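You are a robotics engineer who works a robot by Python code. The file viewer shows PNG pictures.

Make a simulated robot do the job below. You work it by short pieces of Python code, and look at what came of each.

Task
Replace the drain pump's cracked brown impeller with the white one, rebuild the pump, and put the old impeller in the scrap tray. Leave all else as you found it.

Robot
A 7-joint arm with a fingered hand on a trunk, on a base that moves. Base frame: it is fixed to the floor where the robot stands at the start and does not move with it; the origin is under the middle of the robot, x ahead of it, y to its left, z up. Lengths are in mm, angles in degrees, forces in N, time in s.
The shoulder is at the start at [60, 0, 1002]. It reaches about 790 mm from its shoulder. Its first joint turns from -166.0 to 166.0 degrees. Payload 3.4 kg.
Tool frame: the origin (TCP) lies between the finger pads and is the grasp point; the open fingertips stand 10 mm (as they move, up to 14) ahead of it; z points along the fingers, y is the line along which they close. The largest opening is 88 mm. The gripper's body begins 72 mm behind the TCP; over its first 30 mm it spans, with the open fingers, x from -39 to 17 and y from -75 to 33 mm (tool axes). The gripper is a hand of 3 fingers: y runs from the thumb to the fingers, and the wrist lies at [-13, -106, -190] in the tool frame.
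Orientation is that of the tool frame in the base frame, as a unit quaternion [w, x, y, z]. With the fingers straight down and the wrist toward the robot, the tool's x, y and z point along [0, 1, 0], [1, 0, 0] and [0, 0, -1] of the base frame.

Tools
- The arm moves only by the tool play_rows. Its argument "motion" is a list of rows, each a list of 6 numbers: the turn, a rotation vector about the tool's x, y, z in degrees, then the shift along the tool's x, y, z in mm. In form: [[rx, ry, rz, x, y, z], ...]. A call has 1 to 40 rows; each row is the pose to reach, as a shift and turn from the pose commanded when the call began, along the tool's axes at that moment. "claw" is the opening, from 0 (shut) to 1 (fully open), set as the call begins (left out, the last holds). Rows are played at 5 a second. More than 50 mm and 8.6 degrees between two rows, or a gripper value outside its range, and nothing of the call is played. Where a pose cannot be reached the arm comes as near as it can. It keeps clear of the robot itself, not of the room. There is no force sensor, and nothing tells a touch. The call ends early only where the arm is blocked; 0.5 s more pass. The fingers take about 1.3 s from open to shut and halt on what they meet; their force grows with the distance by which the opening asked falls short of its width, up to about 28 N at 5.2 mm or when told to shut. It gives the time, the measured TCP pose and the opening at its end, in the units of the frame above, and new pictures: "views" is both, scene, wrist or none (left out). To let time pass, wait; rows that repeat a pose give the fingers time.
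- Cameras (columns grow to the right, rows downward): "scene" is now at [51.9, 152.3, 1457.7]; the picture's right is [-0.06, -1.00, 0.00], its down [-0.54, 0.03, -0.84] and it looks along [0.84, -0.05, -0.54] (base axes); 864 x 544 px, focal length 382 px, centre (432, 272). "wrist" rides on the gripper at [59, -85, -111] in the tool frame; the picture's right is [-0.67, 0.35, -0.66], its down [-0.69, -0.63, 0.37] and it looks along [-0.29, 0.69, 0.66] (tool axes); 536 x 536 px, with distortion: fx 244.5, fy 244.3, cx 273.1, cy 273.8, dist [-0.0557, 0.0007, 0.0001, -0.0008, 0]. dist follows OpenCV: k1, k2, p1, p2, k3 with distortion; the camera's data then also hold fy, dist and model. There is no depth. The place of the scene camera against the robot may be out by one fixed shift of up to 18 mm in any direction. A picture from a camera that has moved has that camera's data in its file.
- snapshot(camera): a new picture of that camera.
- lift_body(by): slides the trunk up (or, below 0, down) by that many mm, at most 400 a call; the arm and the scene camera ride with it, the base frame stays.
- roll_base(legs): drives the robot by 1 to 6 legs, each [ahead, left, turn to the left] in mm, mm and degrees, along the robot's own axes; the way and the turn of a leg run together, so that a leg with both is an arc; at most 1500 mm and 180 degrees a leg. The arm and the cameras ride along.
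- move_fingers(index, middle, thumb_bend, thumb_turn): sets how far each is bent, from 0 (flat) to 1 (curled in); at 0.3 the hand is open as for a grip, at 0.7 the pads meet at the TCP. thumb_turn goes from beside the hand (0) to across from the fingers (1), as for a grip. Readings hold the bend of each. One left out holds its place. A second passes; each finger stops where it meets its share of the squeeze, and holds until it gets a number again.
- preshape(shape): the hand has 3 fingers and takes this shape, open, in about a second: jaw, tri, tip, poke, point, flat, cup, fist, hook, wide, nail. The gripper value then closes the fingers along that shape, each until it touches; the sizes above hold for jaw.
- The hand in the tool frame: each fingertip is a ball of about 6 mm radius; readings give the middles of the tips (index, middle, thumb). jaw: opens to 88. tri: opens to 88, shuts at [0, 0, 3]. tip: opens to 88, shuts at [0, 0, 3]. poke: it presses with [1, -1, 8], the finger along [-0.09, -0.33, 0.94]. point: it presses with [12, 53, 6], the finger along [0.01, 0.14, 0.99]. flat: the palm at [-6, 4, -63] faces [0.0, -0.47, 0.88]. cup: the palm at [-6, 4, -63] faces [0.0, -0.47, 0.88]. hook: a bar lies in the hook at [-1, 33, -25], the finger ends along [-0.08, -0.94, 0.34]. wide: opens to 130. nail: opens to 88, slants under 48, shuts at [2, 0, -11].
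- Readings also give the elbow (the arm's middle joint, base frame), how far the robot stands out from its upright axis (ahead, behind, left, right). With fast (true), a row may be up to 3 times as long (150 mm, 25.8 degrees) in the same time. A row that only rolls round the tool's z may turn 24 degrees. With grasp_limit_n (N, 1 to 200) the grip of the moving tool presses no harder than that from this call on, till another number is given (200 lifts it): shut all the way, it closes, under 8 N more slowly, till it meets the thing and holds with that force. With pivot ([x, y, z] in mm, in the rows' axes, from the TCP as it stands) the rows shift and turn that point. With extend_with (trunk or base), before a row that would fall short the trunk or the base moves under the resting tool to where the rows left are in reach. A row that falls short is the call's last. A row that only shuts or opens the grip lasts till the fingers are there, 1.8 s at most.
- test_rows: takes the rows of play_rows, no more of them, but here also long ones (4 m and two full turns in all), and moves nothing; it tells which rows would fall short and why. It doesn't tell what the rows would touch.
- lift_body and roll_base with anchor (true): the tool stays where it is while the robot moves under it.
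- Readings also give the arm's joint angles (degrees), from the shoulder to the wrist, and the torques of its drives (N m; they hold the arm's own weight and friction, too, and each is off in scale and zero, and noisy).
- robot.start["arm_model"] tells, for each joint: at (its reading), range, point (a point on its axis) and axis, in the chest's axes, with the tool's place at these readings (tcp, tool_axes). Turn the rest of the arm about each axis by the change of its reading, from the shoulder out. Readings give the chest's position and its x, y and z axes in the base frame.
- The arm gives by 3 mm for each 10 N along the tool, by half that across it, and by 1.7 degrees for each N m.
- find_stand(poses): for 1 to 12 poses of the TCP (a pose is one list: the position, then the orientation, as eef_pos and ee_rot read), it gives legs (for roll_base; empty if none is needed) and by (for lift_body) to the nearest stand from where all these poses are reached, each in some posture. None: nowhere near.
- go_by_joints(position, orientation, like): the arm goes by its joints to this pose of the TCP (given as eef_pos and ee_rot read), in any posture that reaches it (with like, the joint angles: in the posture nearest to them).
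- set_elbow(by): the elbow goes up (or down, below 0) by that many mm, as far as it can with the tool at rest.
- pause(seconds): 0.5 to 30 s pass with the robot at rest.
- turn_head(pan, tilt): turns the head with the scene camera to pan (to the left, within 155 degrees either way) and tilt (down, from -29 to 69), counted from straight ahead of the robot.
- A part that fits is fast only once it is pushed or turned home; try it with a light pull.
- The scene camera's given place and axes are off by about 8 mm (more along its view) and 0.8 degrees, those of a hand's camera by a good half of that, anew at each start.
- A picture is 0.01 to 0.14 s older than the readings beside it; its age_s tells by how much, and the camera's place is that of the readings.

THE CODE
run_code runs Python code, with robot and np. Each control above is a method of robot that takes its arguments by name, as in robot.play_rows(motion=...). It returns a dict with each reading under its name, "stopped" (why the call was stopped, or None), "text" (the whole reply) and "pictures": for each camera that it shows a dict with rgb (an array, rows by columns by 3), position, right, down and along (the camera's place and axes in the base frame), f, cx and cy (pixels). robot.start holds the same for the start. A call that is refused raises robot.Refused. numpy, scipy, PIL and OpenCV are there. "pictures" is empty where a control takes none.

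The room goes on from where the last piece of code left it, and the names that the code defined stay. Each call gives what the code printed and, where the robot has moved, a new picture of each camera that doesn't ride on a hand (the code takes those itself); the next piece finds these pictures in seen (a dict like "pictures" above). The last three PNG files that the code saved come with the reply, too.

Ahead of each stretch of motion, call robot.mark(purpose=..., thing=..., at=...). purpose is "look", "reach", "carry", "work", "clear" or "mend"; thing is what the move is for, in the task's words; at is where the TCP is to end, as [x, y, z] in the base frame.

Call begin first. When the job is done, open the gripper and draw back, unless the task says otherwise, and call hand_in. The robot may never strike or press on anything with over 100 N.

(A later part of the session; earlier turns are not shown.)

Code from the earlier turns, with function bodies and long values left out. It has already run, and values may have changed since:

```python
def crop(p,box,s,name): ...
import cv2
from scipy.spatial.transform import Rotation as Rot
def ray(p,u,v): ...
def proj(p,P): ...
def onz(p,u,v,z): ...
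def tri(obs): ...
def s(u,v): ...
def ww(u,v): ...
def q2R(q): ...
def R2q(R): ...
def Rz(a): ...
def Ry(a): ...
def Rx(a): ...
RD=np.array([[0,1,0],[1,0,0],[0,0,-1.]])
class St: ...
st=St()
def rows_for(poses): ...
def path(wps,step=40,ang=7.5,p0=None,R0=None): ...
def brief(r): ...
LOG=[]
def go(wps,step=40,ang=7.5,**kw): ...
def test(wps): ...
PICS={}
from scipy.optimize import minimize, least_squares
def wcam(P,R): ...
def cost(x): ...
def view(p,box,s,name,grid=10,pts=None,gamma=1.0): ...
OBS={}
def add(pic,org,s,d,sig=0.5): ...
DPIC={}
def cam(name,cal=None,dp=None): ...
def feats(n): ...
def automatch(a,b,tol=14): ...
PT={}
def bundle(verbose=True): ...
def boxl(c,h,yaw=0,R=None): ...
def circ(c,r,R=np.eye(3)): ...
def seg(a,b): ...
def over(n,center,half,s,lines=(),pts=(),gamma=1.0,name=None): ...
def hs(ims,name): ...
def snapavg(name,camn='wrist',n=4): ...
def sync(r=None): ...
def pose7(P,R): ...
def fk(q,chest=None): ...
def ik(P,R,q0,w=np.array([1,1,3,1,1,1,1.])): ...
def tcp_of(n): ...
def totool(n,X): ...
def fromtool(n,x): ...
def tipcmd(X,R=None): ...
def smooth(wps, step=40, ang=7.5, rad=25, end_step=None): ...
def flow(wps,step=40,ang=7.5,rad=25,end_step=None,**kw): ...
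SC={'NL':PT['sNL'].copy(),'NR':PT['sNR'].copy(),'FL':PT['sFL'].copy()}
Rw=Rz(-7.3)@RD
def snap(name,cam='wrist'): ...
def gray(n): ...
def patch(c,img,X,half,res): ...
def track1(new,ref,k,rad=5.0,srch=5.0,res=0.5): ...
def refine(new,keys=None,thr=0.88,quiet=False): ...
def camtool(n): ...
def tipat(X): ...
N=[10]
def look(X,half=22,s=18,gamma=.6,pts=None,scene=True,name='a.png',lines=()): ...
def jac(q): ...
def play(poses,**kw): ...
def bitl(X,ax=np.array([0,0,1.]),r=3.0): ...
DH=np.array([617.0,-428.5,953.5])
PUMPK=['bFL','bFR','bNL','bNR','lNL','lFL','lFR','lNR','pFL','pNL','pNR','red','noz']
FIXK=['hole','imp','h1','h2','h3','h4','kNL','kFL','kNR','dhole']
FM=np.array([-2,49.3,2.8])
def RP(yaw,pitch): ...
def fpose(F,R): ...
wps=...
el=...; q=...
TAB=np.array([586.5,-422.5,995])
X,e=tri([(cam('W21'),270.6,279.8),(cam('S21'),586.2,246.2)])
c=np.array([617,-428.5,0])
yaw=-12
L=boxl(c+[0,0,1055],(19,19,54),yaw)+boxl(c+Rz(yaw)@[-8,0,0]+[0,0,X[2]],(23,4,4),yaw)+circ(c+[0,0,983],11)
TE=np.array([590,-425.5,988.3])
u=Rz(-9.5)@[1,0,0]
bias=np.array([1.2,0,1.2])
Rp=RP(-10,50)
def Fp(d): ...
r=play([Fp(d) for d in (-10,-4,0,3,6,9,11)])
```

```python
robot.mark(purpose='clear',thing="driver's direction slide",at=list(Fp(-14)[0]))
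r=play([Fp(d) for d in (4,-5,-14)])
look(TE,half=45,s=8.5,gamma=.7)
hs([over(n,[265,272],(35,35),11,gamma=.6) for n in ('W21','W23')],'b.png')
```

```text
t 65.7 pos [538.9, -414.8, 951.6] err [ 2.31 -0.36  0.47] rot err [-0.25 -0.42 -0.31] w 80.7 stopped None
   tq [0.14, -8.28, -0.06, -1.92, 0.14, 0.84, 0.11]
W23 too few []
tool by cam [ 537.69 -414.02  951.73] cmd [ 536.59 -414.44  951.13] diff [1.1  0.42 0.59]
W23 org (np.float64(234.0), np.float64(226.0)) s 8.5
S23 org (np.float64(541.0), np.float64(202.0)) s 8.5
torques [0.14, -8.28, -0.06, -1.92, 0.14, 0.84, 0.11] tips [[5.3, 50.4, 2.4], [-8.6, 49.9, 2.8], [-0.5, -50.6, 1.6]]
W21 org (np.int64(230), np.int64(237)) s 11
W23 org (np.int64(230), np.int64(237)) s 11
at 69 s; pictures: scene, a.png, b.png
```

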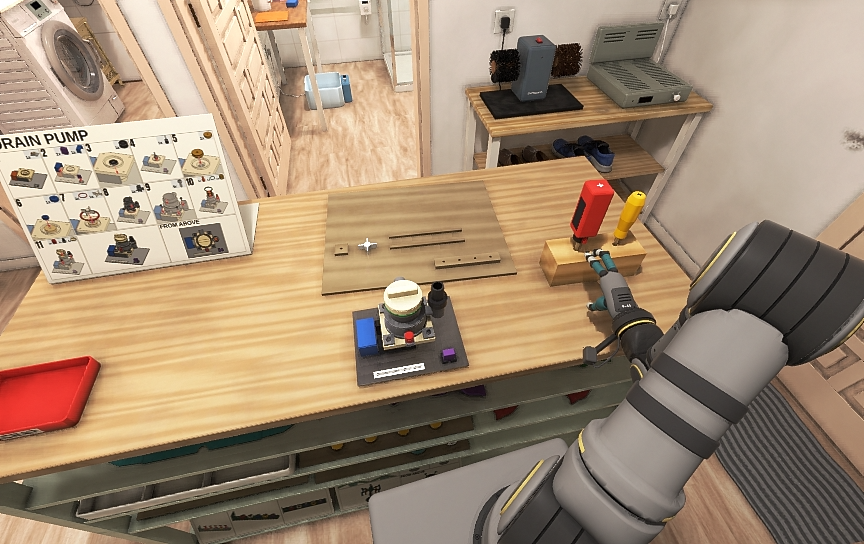

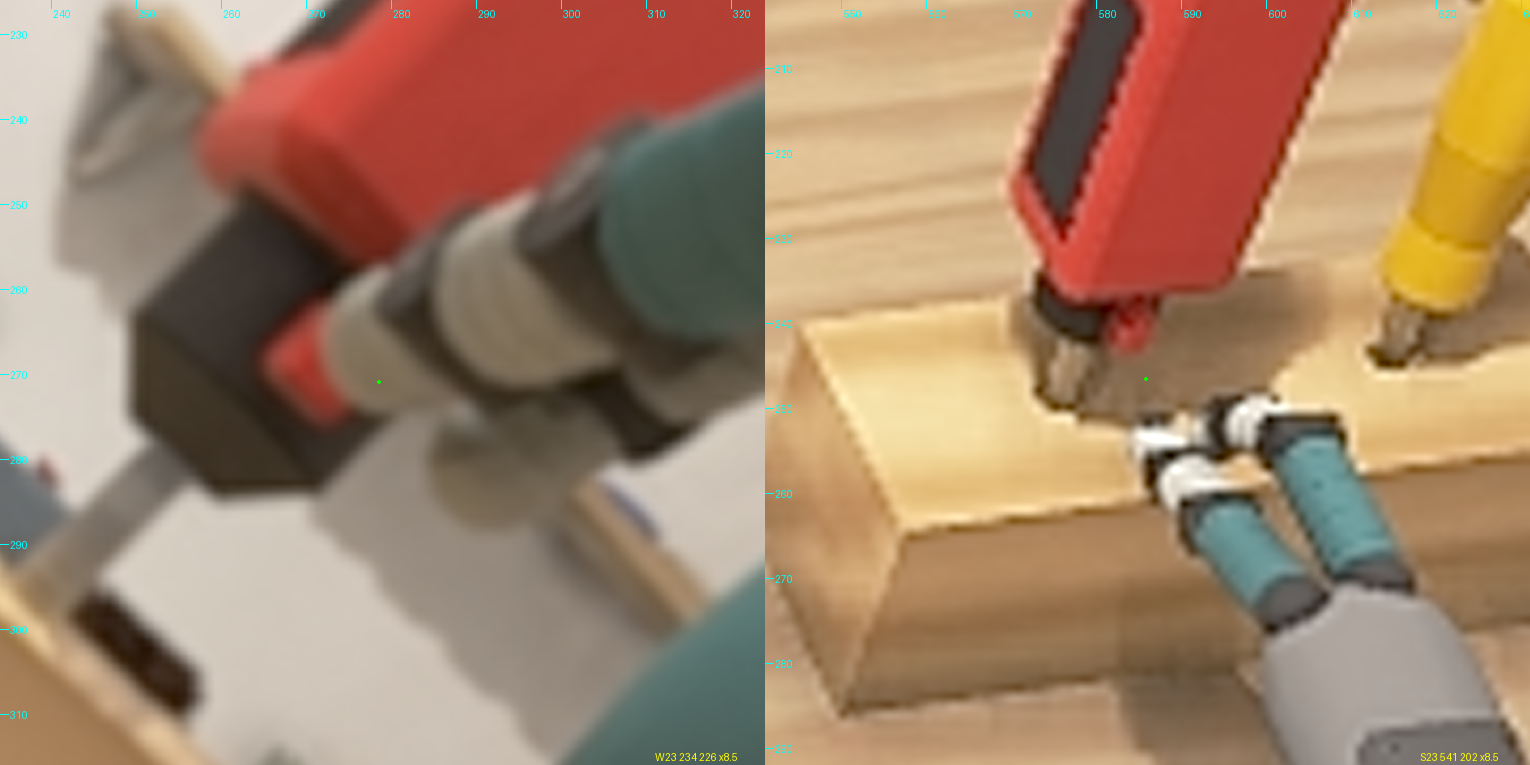

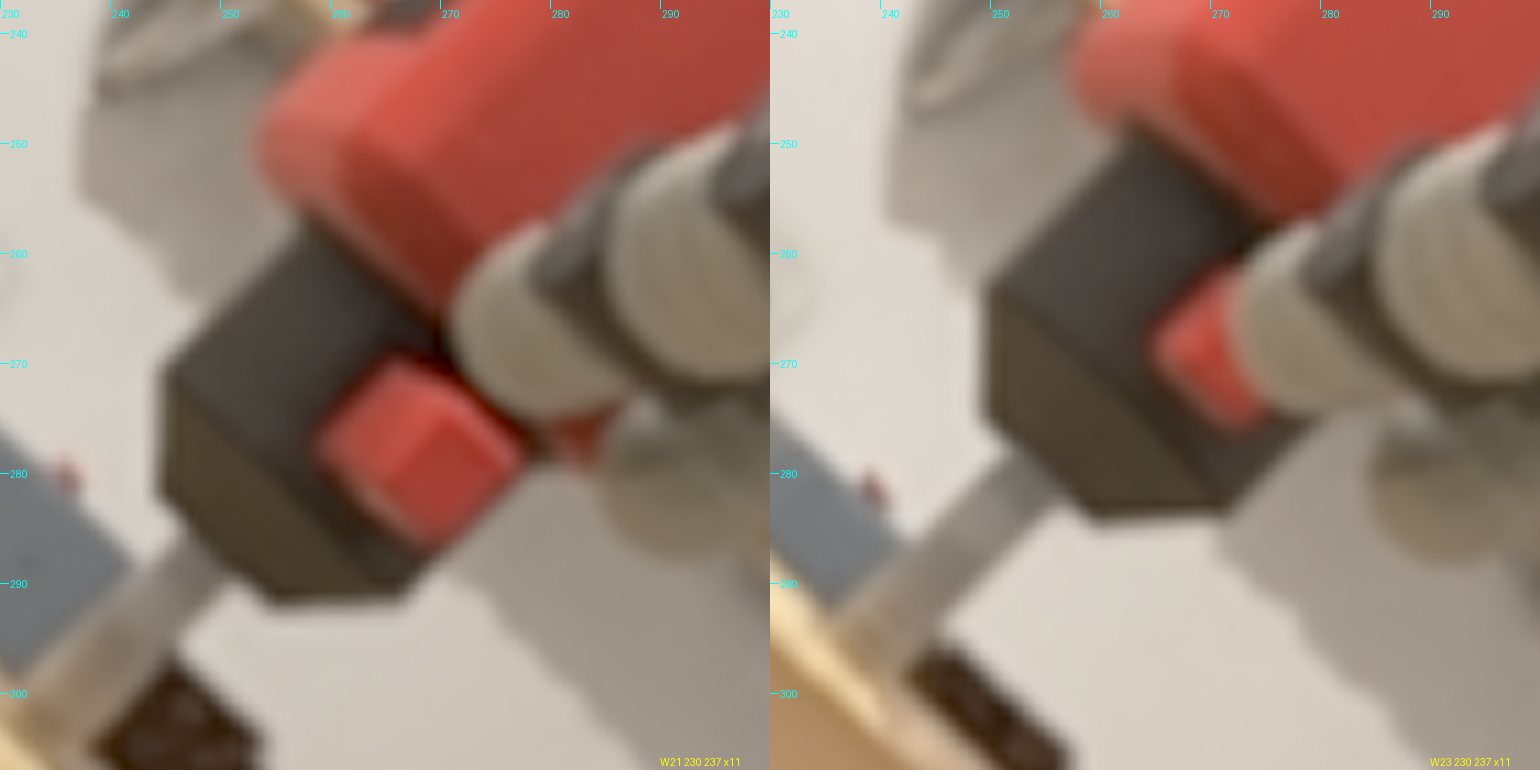

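```python
Rg=RP(-9,0)
wps=[fpose([550,-417,1030],RP(-10,46)),fpose([575,-422,1145],RP(-10,24)),(np.array([620,-429,1140.]),Rg)]
robot.mark(purpose='reach',thing='powered screwdriver',at=[620,-429,1064])
r=flow(wps,rad=25)
w_,s_=look(np.array([620,-429,1070.]),half=65,s=6,gamma=1,pts=[[617,-428.5,1109]])
```

```text
t 72.2 pos [620.7, -429.3, 1141.4] err [ 0.7 -0.3  1.4] rot err [-0.1  -0.24  0.08] w 80.7 stopped None
   tq [-0.27, -9.07, -0.11, -4.76, 0.4, -0.32, 0.06]
tool by cam [ 619.25 -428.48 1141.61] cmd [ 620. -429. 1140.] diff [-0.75  0.52  1.61]
W24 org (np.float64(139.0), np.float64(279.0)) s 6
S24 org (np.float64(528.0), np.float64(139.0)) s 6
torques [-0.27, -9.07, -0.11, -4.76, 0.4, -0.32, 0.06] tips [[5.3, 50.4, 2.4], [-8.6, 49.9, 2.8], [-0.5, -50.6, 1.6]]
at 76 s; pictures: scene, a.png
```

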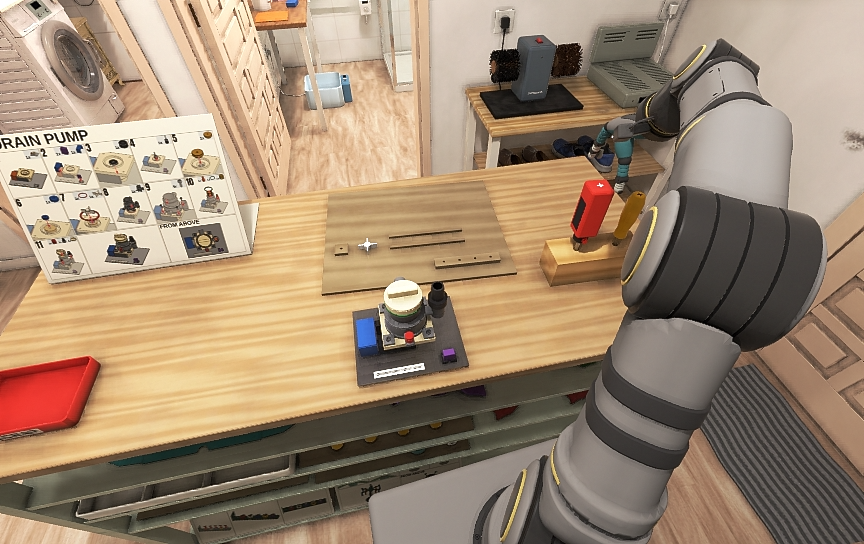

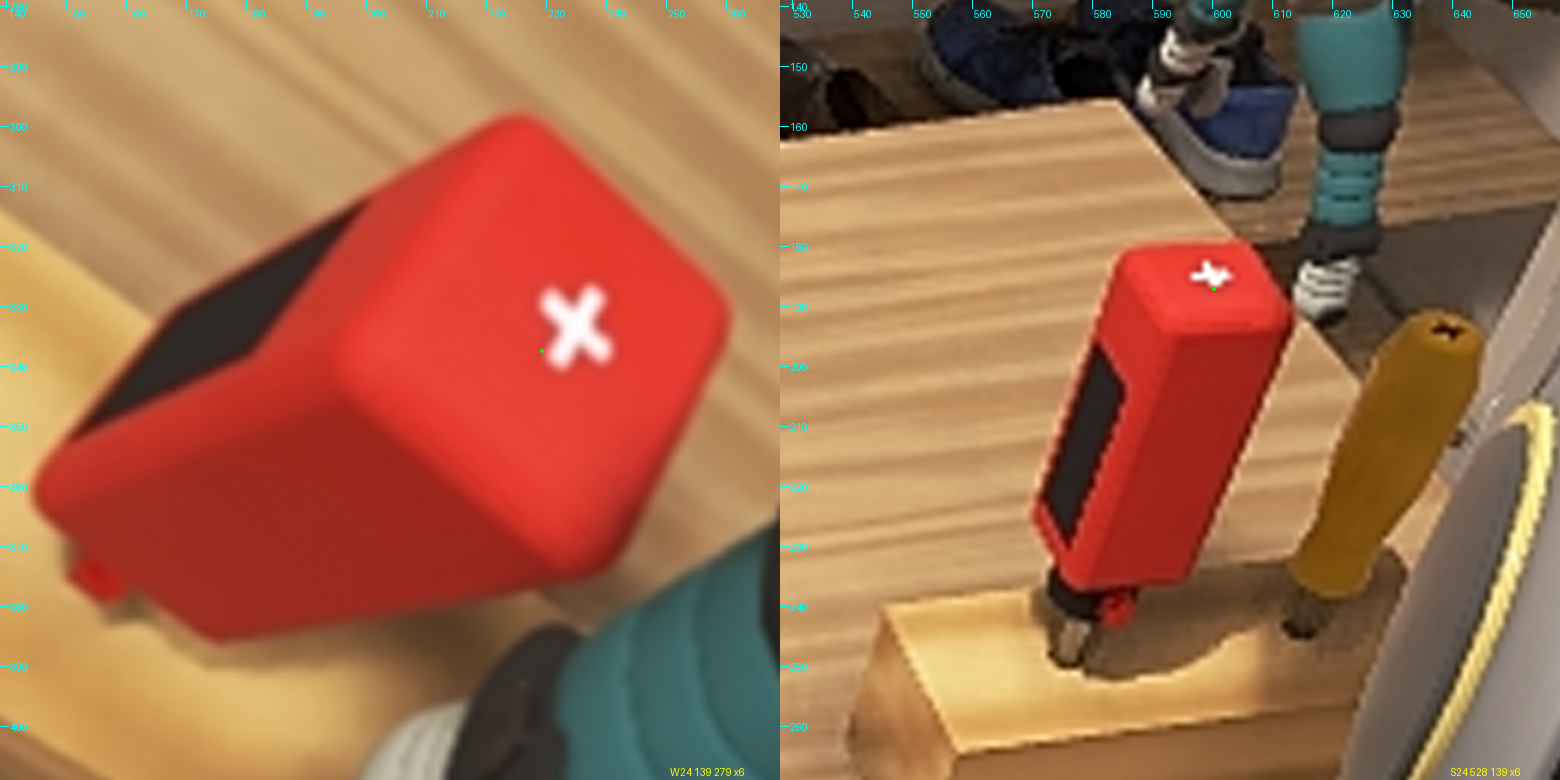

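```python
T=onz(cam('W24'),235.0,333.3,1109.2); print(T,onz(cam('S24'),599.8,184.7,1109.2))
a=onz(cam('W24'),139+549/6,279+291/6,1109.2);b=onz(cam('W24'),139+607/6,279+357/6,1109.2);c_=onz(cam('W24'),139+598/6,279+289/6,1109.2);d_=onz(cam('W24'),139+556/6,279+364/6,1109.2)
yaw=(np.degrees(np.arctan2(*(c_-d_)[[1,0]]))+np.degrees(np.arctan2(*(a-b)[[1,0]]))-90)/2; print(yaw)
B=np.array([617.3,-428.7,925.]); ax=(T-B)/np.linalg.norm(T-B); print(ax)
def align(ax,R):
    v=np.cross([0,0,1.],ax); return Rot.from_rotvec(v).as_matrix()@R
Rg=align(ax,Rz(yaw)@RD)
L=boxl(T-54*ax,(19,19,54),R=align(ax,Rz(yaw)))
hs([over(n,T-40*ax,65,6,L) for n in ('W24','S24')],'a.png')
```

```text
[ 621.68 -431.24 1109.2 ] [ 623.11 -431.11 1109.2 ]
-13.105983486133631
[ 0.02 -0.01  1.  ]
W24 org (np.float64(141.0), np.float64(279.0)) s 6
S24 org (np.float64(528.0), np.float64(139.0)) s 6
at 76 s; pictures: a.png
```

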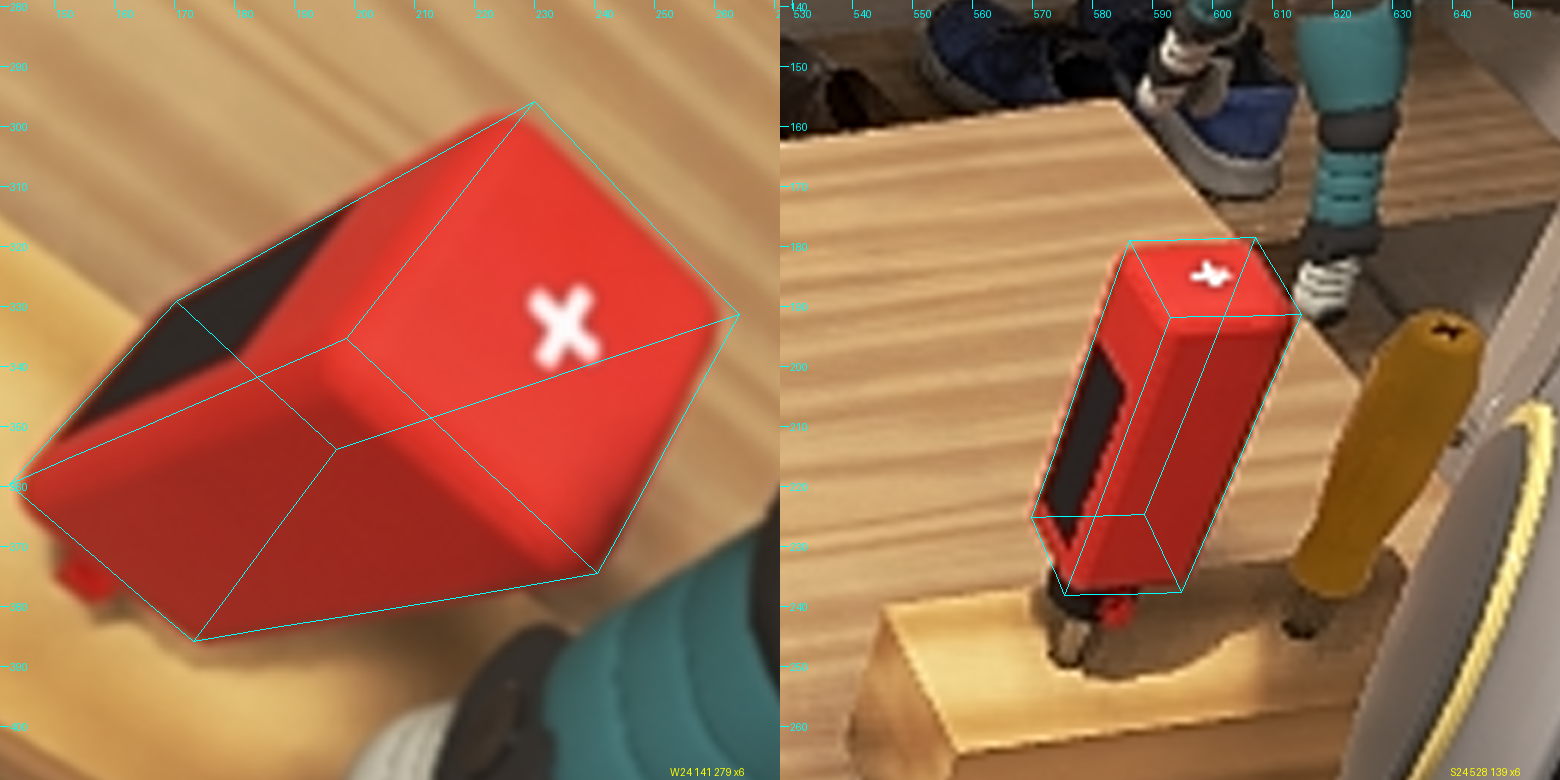

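```python
Rg=align(ax,Rz(-11.7)@RD)
PG=T+[0.3,-0.2,0]-45*ax-Rg@[-1.5,1.0,0]-[0.5,0,1]
robot.mark(purpose='reach',thing='powered screwdriver',at=list(PG))
r=go([(PG+45*ax,Rg,25),(PG,Rg,15)],claw=0.75)
r=play([(PG,Rg)],claw=0.0); print(r['fingertips'])
robot.mark(purpose='carry',thing='powered screwdriver',at=list(PG+90*ax))
Rw=RP(-10,0)
r=go([(PG+20*ax,Rg,10),(PG+66*ax,Rg,18),(PG+90*ax,Rw,12)]); print(r['fingertips'])
w_,s_=look(DH+[0,0,25],half=40,s=10,gamma=1,pts=[DH])
over(w_,[250,340],(130,100),5,name='b.png');
```

```text
t 77.7 pos [620.3, -430.0, 1064.5] err [ 0.57 -0.85  1.24] rot err [-0.44 -0.34  0.1 ] w 66.8 stopped None
   tq [-0.12, -8.73, -0.11, -4.6, 0.41, -0.34, 0.08]
t 79.6 pos [620.6, -429.9, 1064.3] err [ 0.87 -0.75  1.04] rot err [-0.44 -0.34  0.1 ] w 33.7 stopped None
   tq [0.1, -9.75, 0.03, -5.04, 0.32, -0.18, 0.1]
[[3.7, 23.5, 2.9], [-9.9, 24.0, 3.2], [0.8, -24.4, 1.8]]
t 81.7 pos [623.2, -430.6, 1155.5] err [ 1.33 -0.22  2.28] rot err [-0.03 -0.32 -0.14] w 30.7 stopped None
   tq [-0.22, -9.9, -0.13, -6.4, 0.55, -0.47, 0.12]
[[4.7, 22.7, 2.7], [-8.6, 23.3, 3.6], [-0.7, -24.5, 2.3]]
tool by cam [ 621.73 -430.56 1153.91] cmd [ 621.87 -430.38 1153.22] diff [-0.14 -0.18  0.69]
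W25 org (np.float64(115.0), np.float64(324.0)) s 10
S25 org (np.float64(539.0), np.float64(200.0)) s 10
torques [-0.22, -9.9, -0.13, -6.4, 0.55, -0.47, 0.12] tips [[4.7, 22.7, 2.7], [-8.6, 23.3, 3.6], [-0.7, -24.5, 2.3]]
W25 org (np.int64(120), np.int64(240)) s 5
at 82 s; pictures: scene, a.png, b.png
```

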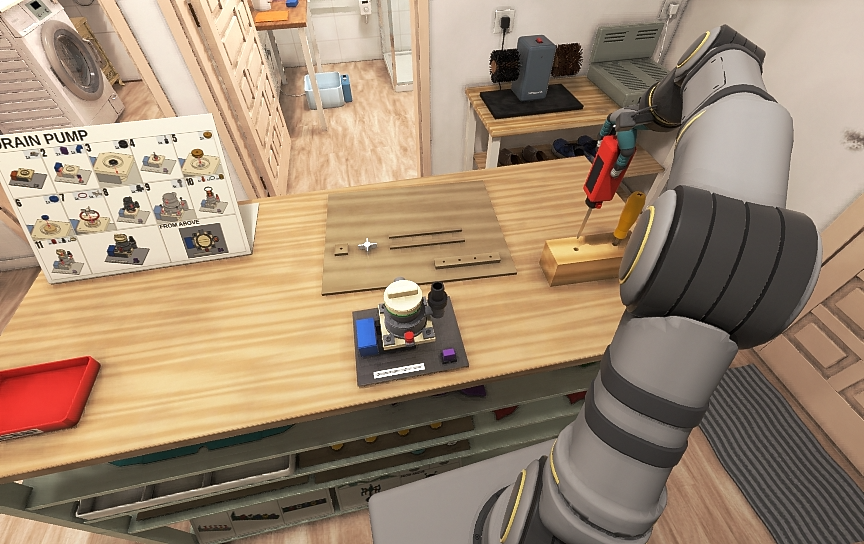

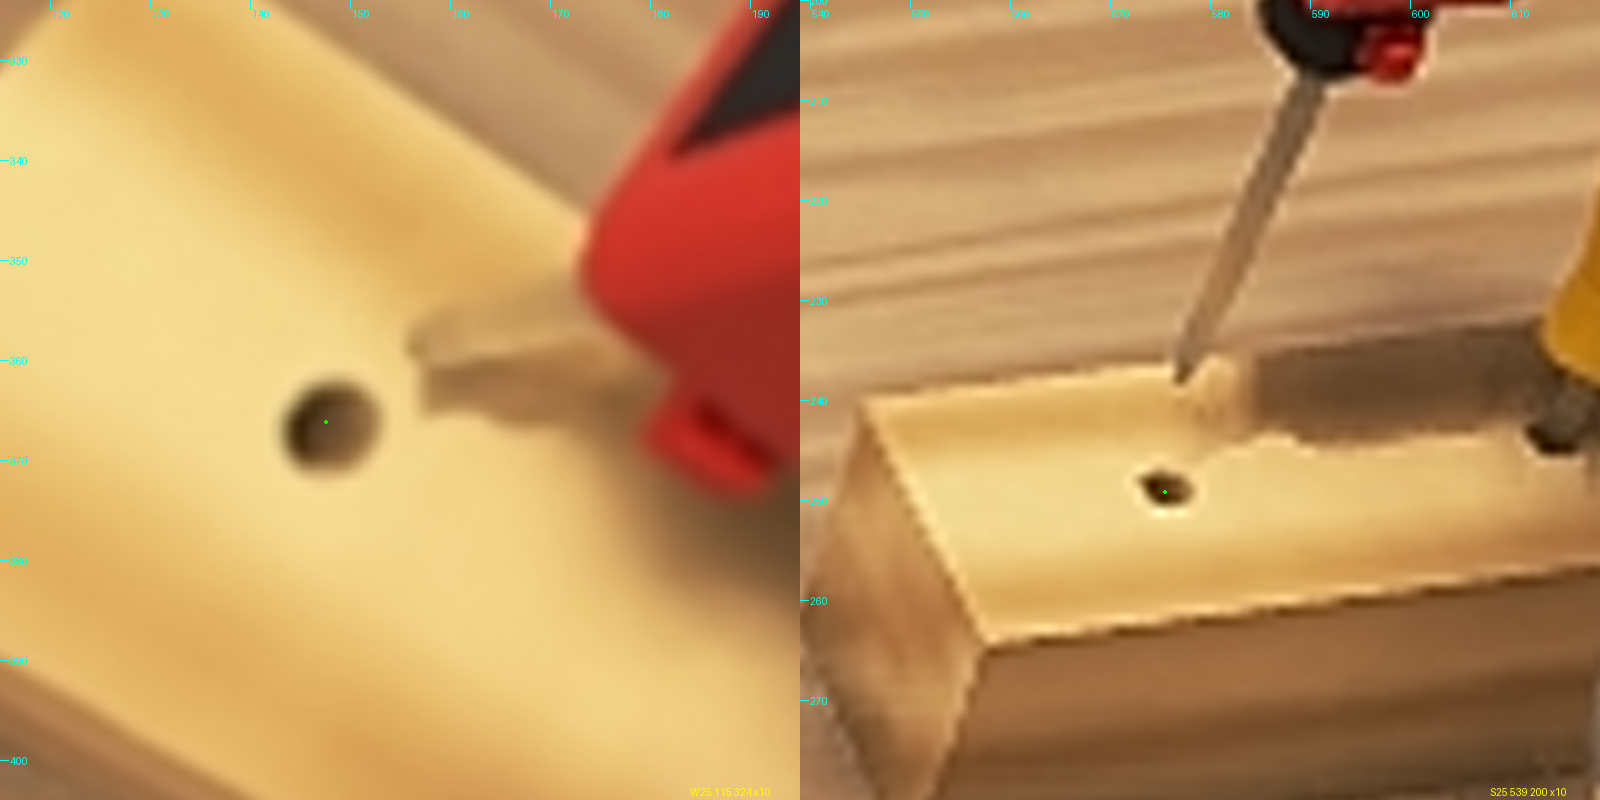

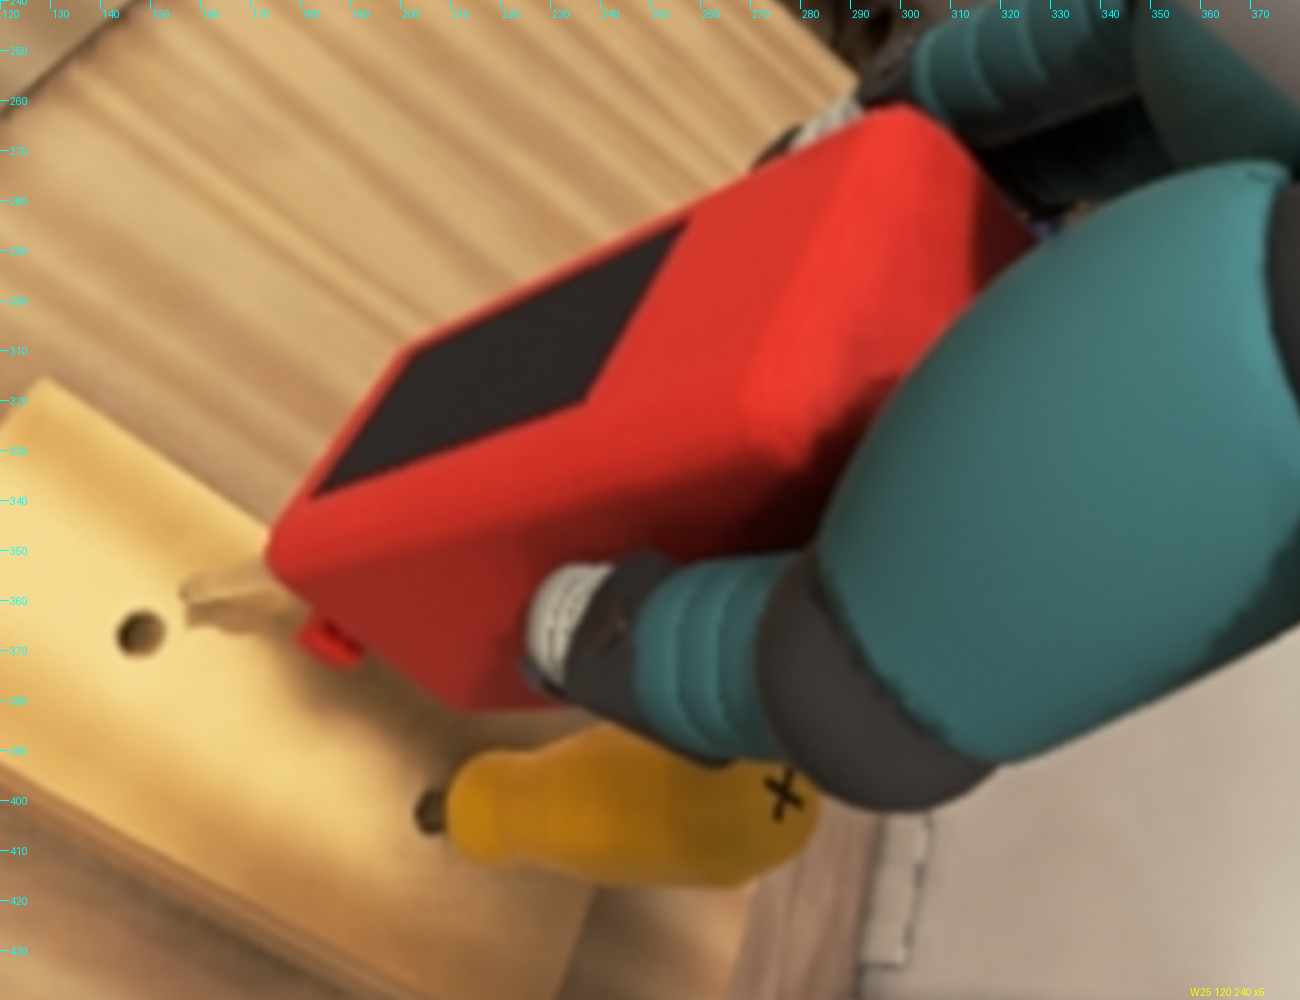

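```python
X,e=tri([(cam('W25'),156.6,358.8),(cam('S25'),577.0,238.3)]); Pq,Rq=camtool('W25'); print(X,e,(X-Pq)@Rq)
PC0=np.array([547.1,-55.1,0]); PUMP=np.zeros(3)
def pw(X,pm=None):
    pm=PUMP if pm is None else pm; return (np.array(X,float)-PC0)@Rz(pm[2]).T+PC0+[pm[0],pm[1],0]
def patch2(c,img,X,half,res,pm):
    g=np.arange(-half,half+1)*res; a,b=np.meshgrid(g,g)
    uv=proj(c,pw(np.array(X)+np.c_[-b.ravel(),-a.ravel(),0*a.ravel()],pm)).astype(np.float32).reshape(a.shape+(2,))
    return cv2.remap(img,uv[...,0],uv[...,1],cv2.INTER_CUBIC,borderMode=cv2.BORDER_CONSTANT),uv
def track2(new,ref,k,pm,rad=5.0,srch=6.0,res=0.5):
    cr,cn=cam(ref),cam(new); rp=PICS[ref].get('pump',np.zeros(3)) if k in PUMPK else np.zeros(3)
    X=PT[k] if ref not in OBS.get(k,{}) else onz(cr,*OBS[k][ref][:2],PT[k][2])
    T,_=patch2(cr,gray(ref),X,int(rad/res),res,rp); I,uv=patch2(cn,gray(new),X,int((rad+srch)/res),res,pm)
    H,W=gray(new).shape[:2]; c=uv[uv.shape[0]//2,uv.shape[1]//2]
    if not(6<c[0]<W-6 and 6<c[1]<H-6) or (X-cn['position'])@cn['along']<20: return None
    m=cv2.matchTemplate(I,T,cv2.TM_CCOEFF_NORMED); j,i=np.unravel_index(m.argmax(),m.shape)
    if min(i,j)==0 or max(i,j)==m.shape[0]-1: return None
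    di=0.5*(m[j,i-1]-m[j,i+1])/(m[j,i-1]-2*m[j,i]+m[j,i+1]-1e-9); dj=0.5*(m[j-1,i]-m[j+1,i])/(m[j-1,i]-2*m[j,i]+m[j+1,i]-1e-9)
    n0=m.shape[0]//2; Y=X+np.array([-(j+dj-n0),-(i+di-n0),0])*res
    return proj(cn,pw(Y,pm)),float(m[j,i])
def refine(new,keys=None,thr=0.88,quiet=False,pump=False):
    global PUMP
    keys=keys or (FIXK+PUMPK); cn=cam(new); got={}
    for k in keys:
        d=PT[k]-cn['position']; d/=np.linalg.norm(d)
        refs=sorted([r for r in OBS[k] if r!=new and PICS[r]['cam']==PICS[new]['cam'] and not PICS[r].get('tracked')],key=lambda r:-(PT[k]-cam(r)['position'])@d/np.linalg.norm(PT[k]-cam(r)['position']))[:2]
        rs=[track2(new,r,k,PUMP if k in PUMPK else np.zeros(3),rad=9 if k in('imp','red','noz') else 6) for r in refs]; rs=[x for x in rs if x and x[1]>thr]
        if rs: got[k]=np.mean([x[0] for x in rs],0)
    ks=list(got); PICS[new]['pump']=PUMP.copy()
    if len(ks)<2: print(new,'too few',ks); return got
    Xs=np.array([PT[k] for k in ks]); U=np.array([got[k] for k in ks]); isp=np.array([k in PUMPK for k in ks])[:,None]
    sg=np.array([1,1,1,.15,.15,.15]+([3,3,2] if pump else [.001]*3))
    def pr(d): return proj(cam(new,dp={new:d[:6]}),np.where(isp,pw(Xs,PUMP+d[6:]),Xs))
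    def f(d):
        e=(pr(d)-U)/0.35; n=np.linalg.norm(e,axis=1,keepdims=True)+1e-9
        return np.r_[(e*np.sqrt(4*np.log1p(n**2/4))/n).ravel(),d/sg]
    d=least_squares(f,np.zeros(9),x_scale=sg).x; DPIC[new]=d[:6]; PICS[new]['tracked']=True; e=np.linalg.norm(pr(d)-U,axis=1)
    if not quiet: print(new,'d',d,{k:round(float(x),1) for k,x in zip(ks,e)})
    else: print(new,'n',len(ks),'med err',np.median(e).round(2))
    if pump: PUMP=PUMP+d[6:]; print('PUMP',PUMP)
    PICS[new]['pump']=PUMP.copy()
    return got
refine('S24',pump=True); refine('S25',pump=True)
def look(X,half=22,s=18,gamma=.6,pts=None,name='a.png',lines=(),pump=True):
    N[0]+=1; w_,s_='W%d'%N[0],'S%d'%N[0]
    snapavg(w_); snapavg(s_,'scene'); refine(s_,quiet=True,pump=pump); refine(w_,quiet=True)
    print('tool by cam',camtool(w_)[0],'cmd',st.p,'diff',camtool(w_)[0]-st.p)
    if callable(X): X=X()
    if callable(lines): lines=lines()
    ims=[over(n,X,half,s,lines,pts=[X] if pts is None else pts,gamma=gamma) for n in (w_,s_)]
    if name: hs(ims,name)
    print('torques',st.last['joint torques'],'tips',st.last['fingertips'])
    return w_,s_
OFF=np.array([X[0]-st.p[0]+0.8,X[1]-st.p[1],-177.5]); print('OFF',OFF)
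tg=pw(SC['NR'])+[0,0,4]
robot.mark(purpose='carry',thing='powered screwdriver to the near right screw',at=list(tipat(tg)))
r=flow([(tipat([590,-350,1005]),Rw),(tipat([492,-140,1005]),Rw),(tipat(tg+[0,0,35]),Rw),(tipat(tg),Rw)],end_step=5)
look(lambda:pw(SC['NR']),lines=lambda:bitl(pw(SC['NR'])+[0,0,4]))
```

```text
[ 622.25 -427.15  979.78] [0.4, 0.4] [  3.5   -0.97 174.13]
S24 d [ 0.13 -0.13 -0.07 -0.05 -0.01  0.03 -1.38  0.96 -0.91] {'hole': 0.2, 'imp': 0.3, 'h1': 0.0, 'h2': 0.1, 'h3': 0.1, 'h4': 0.2, 'kNL': 0.2, 'kFL': 0.2, 'bFL': 0.4, 'bFR': 0.4, 'bNR': 0.7, 'lNL': 0.3, 'lFL': 0.2, 'lFR': 0.2, 'lNR': 0.1, 'pFL': 0.1, 'pNR': 0.2, 'red': 0.2}
PUMP [-1.38  0.96 -0.91]
S25 d [ 0.12 -0.11 -0.18 -0.05 -0.02  0.02 -0.1   0.01 -0.05] {'hole': 0.3, 'imp': 0.3, 'h1': 0.1, 'h2': 0.0, 'h3': 0.1, 'h4': 0.3, 'kNL': 0.2, 'kFL': 0.2, 'dhole': 0.2, 'bFL': 0.3, 'bFR': 0.4, 'bNR': 0.6, 'lNL': 0.2, 'lFL': 0.1, 'lFR': 0.2, 'lNR': 0.0, 'pFL': 0.2, 'pNR': 0.5, 'red': 0.3}
PUMP [-1.48  0.97 -0.96]
OFF [   1.18    3.23 -177.5 ]
t 85.8 pos [508.2, -89.2, 1134.4] err [ 1.25  0.32 -0.93] rot err [-0.03 -0.32 -0.14] w 30.6 stopped None
   tq [-0.4, -1.35, -2.46, -5.72, 0.09, -0.78, 0.05]
S26 n 14 med err 0.15
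PUMP [-1.15  1.2  -0.93]
W26 n 13 med err 0.45
tool by cam [ 507.67  -90.53 1134.95] cmd [ 506.95  -89.52 1135.33] diff [ 0.72 -1.01 -0.39]
W26 org (np.float64(131.0), np.float64(337.0)) s 18
S26 org (np.float64(407.0), np.float64(309.0)) s 18
torques [-0.4, -1.35, -2.46, -5.72, 0.09, -0.78, 0.05] tips [[4.0, 23.7, 2.6], [-9.7, 23.0, 3.3], [-1.5, -25.3, 3.1]]
at 86 s; pictures: scene, a.png
```

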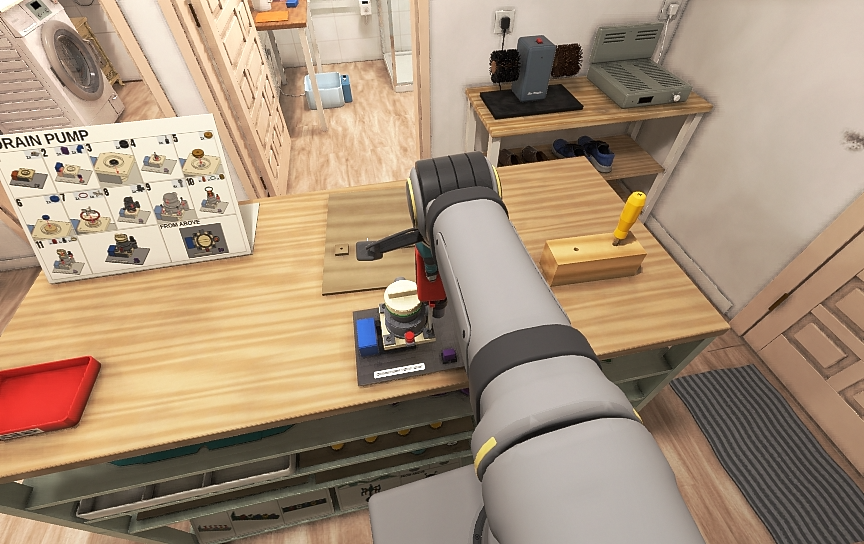

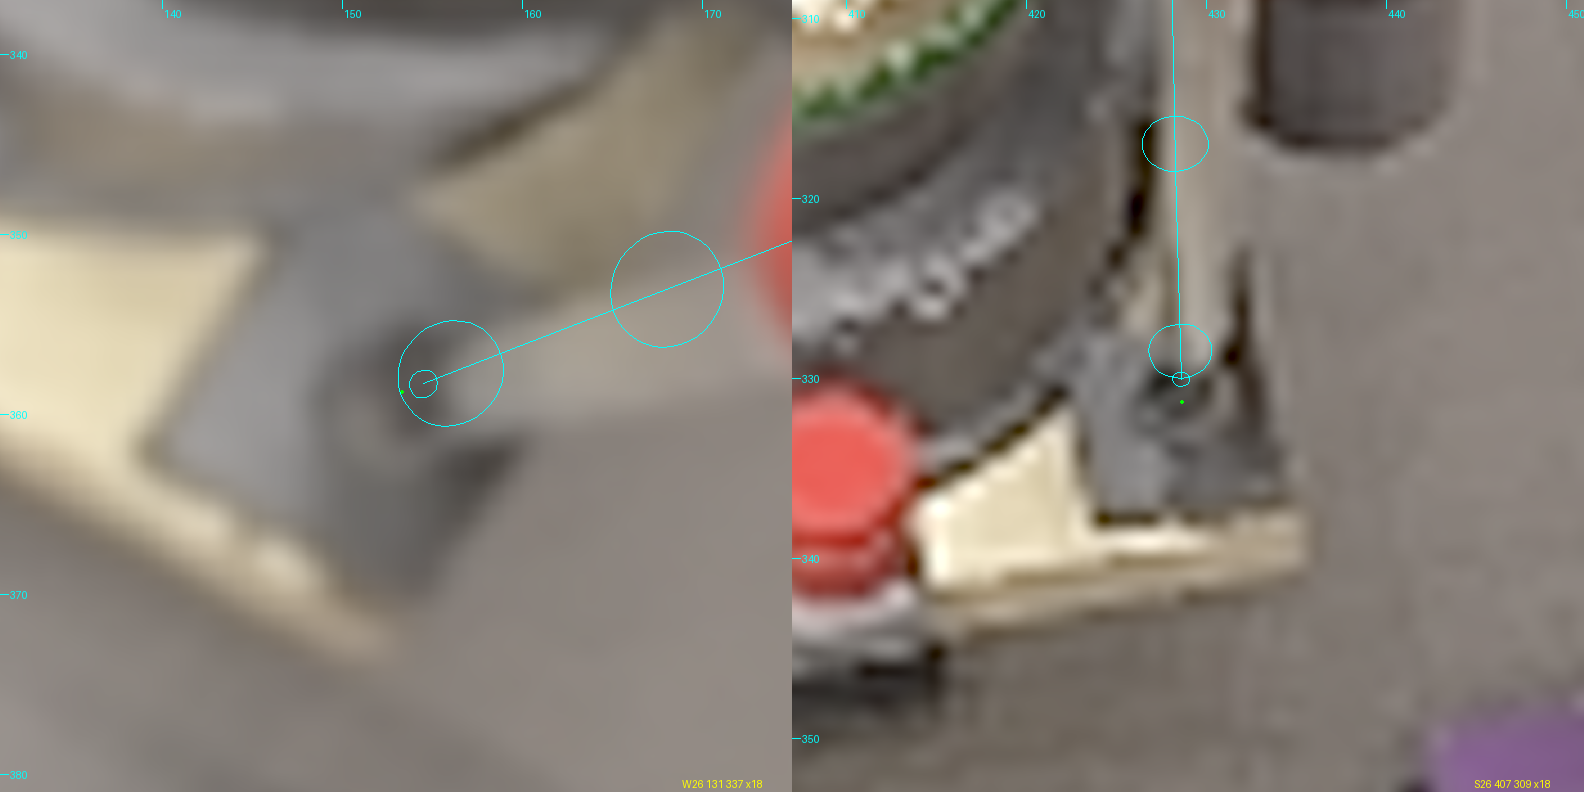

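```python
TZ=175.7
def tipmeas(uw,us=None,n=None):
    n=n or N[0]; zt=(camtool('W%d'%n)[0][2]+st.p[2])/2-TZ
    a=onz(cam('W%d'%n),*uw,zt)
    if us is None: print('tip',a); return a
    b=onz(cam('S%d'%n),*us,zt); print('tip',a,b); return (2*a+b)/3
def seat(tip,S_,depth=1.5):
    global OFF
    OFF=tip-st.p; h=tip[2]-S_[2]; print('corr',(S_-tip)[:2],'h',h)
    zs=[min(h,3.5)]+[z for z in (2.2,1.0,-0.2,-depth) if z<min(h,3.5)]
    return play([(tipat(S_+[0,0,z]),st.R) for z in zs])
tp=tipmeas((156.7,358.6),(429.8,329.0))
robot.mark(purpose='work',thing='near right screw',at=list(st.p+pw(SC['NR'])-tp))
seat(tp,pw(SC['NR']))
look(lambda:pw(SC['NR']),lines=lambda:bitl(pw(SC['NR'])))
```

```text
tip [508.8  -87.91 959.44] [509.01 -88.36 959.44]
corr [-0.39  1.97] h 5.606765209535297
t 87.1 pos [507.4, -89.3, 1129.2] err [ 0.85 -1.75  0.97] rot err [-0.03 -0.32 -0.14] w 30.6 stopped None
   tq [-0.45, -0.37, -2.09, -5.46, 0.08, -0.73, 0.06]
S27 n 14 med err 0.13
PUMP [-1.1   1.23 -0.98]
W27 n 12 med err 0.25
tool by cam [ 507.3   -89.01 1129.19] cmd [ 506.55  -87.55 1128.23] diff [ 0.75 -1.46  0.96]
W27 org (np.float64(134.0), np.float64(336.0)) s 18
S27 org (np.float64(407.0), np.float64(309.0)) s 18
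torques [-0.45, -0.37, -2.09, -5.46, 0.08, -0.73, 0.06] tips [[4.0, 23.7, 2.6], [-9.7, 23.0, 3.3], [-1.5, -25.3, 3.1]]
at 87 s; pictures: scene, a.png
```

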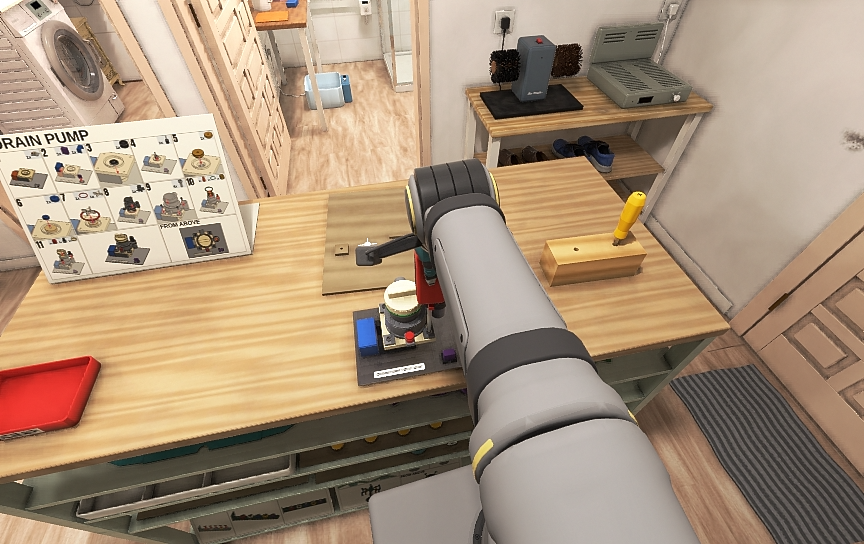

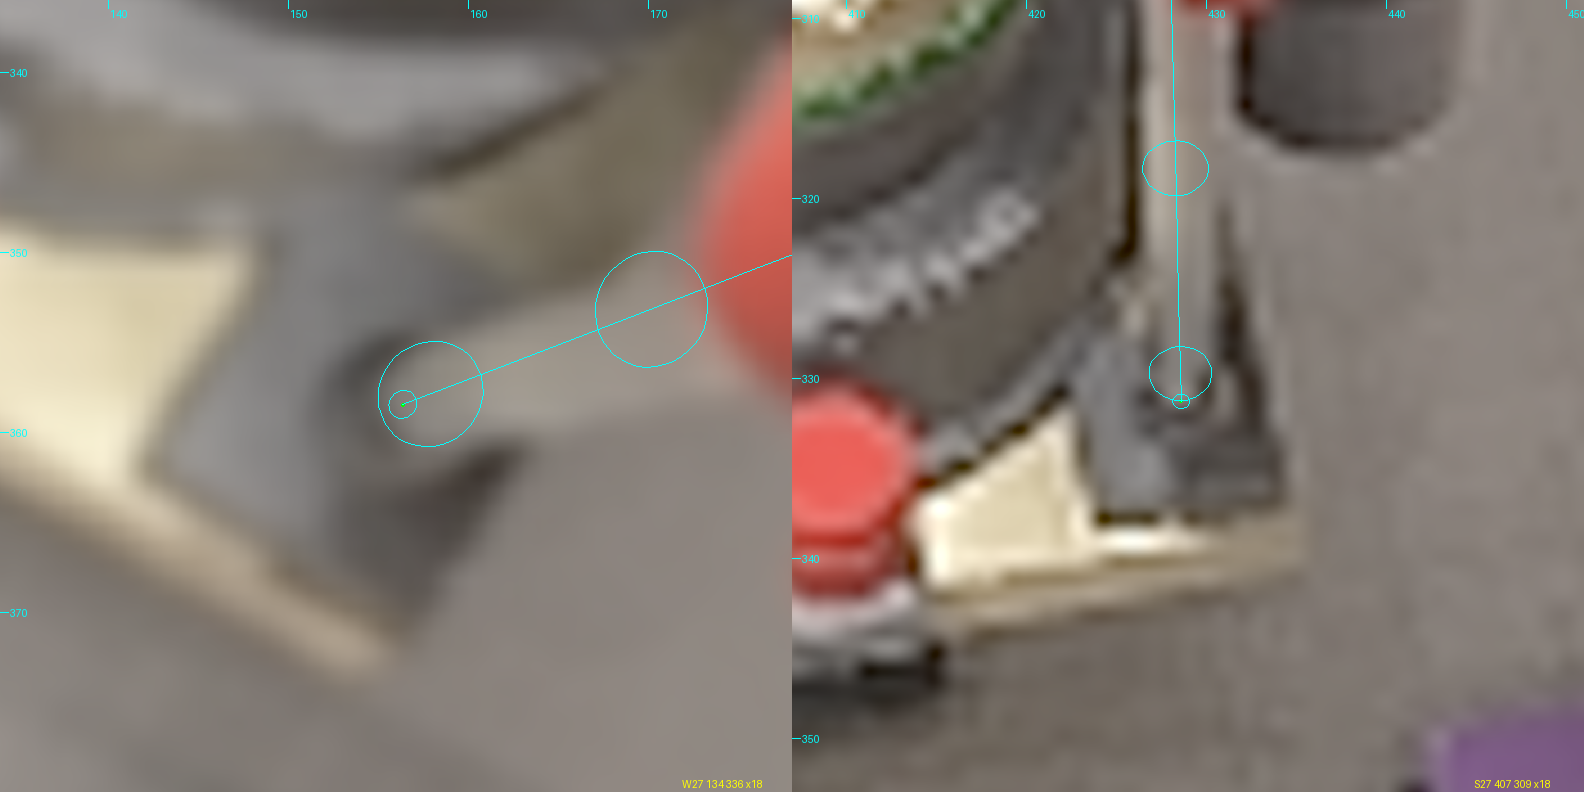

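```python
def qplay(poses,**kw):
    r=robot.play_rows(motion=rows_for(poses),**kw); st.p,st.R=np.array(poses[-1][0],float),poses[-1][1]; st.last=r; LOG.append((st.p.copy(),r))
    if r['stopped'] or 'short' in r['text']: print(r['text']); sync(r); raise RuntimeError('stopped')
    return r
def fz(r,t0,J):
    # upward force on the tool from the change of the drive torques (joints 2, 4, 6)
    dt=np.array(r['joint torques'])-t0; j=J[2,[1,3,5]]; w_=np.array([1,2,8.]); return float(-(w_*j*dt[[1,3,5]]).sum()/(w_*j*j).sum())
t0=np.array([-0.4,-0.8,-2.2,-5.8,0.1,-0.78,0.05]); J=jac(st.last['joint angles'])
Z0=st.p.copy(); z=-4.5
robot.mark(purpose='work',thing='near right screw: unscrew',at=list(Z0+[0,0,8]))
r=qplay([(Z0+[0,0,-2.5],Rw),(Z0+[0,0,z],Rw)])
hist=[]
for i in range(12):
    F=fz(r,t0,J); print(r['clock'],'cmd',round(z,1),'meas',round(r['eef_pos'][2]-Z0[2],1),'F',round(F,1),'tq7',r['joint torques'][6],'thumb',r['fingertips'][2]); hist.append(z+F/2.3)
    if i>=4 and abs(hist[-1]-hist[-3])<0.5: break
    z+=np.clip((F-8.5)/2.3,-1.5,5)
    r=qplay([(Z0+[0,0,z],Rw)])
look(lambda:pw(SC['NR']),lines=lambda:bitl(pw(SC['NR'])))
```

```text
87.9 cmd -4.5 meas 0.3 F 8.3 tq7 -0.03 thumb [0.0, -25.1, 3.4]
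88.4 cmd -4.6 meas -1.0 F 6.5 tq7 -0.15 thumb [5.2, -25.5, 3.5]
89.6 cmd -5.5 meas -0.6 F 10.3 tq7 0.02 thumb [-0.8, -25.3, 2.0]
90.2 cmd -4.7 meas -1.5 F 8.0 tq7 -0.03 thumb [-2.7, -25.2, 2.3]
90.7 cmd -4.9 meas -2.4 F 7.9 tq7 -0.05 thumb [-2.7, -25.2, 2.3]
S28 n 15 med err 0.23
PUMP [-1.38  0.99 -0.94]
W28 n 13 med err 0.3
tool by cam [ 507.47  -88.67 1127.62] cmd [ 506.55  -87.55 1123.34] diff [ 0.91 -1.12  4.27]
W28 org (np.float64(135.0), np.float64(337.0)) s 18
S28 org (np.float64(407.0), np.float64(309.0)) s 18
torques [-0.4, 1.34, -1.4, -2.71, 0.04, 0.15, -0.05] tips [[4.0, 23.7, 2.6], [-8.6, 22.6, 1.9], [-2.7, -25.2, 2.3]]
at 94 s; pictures: scene, a.png
```

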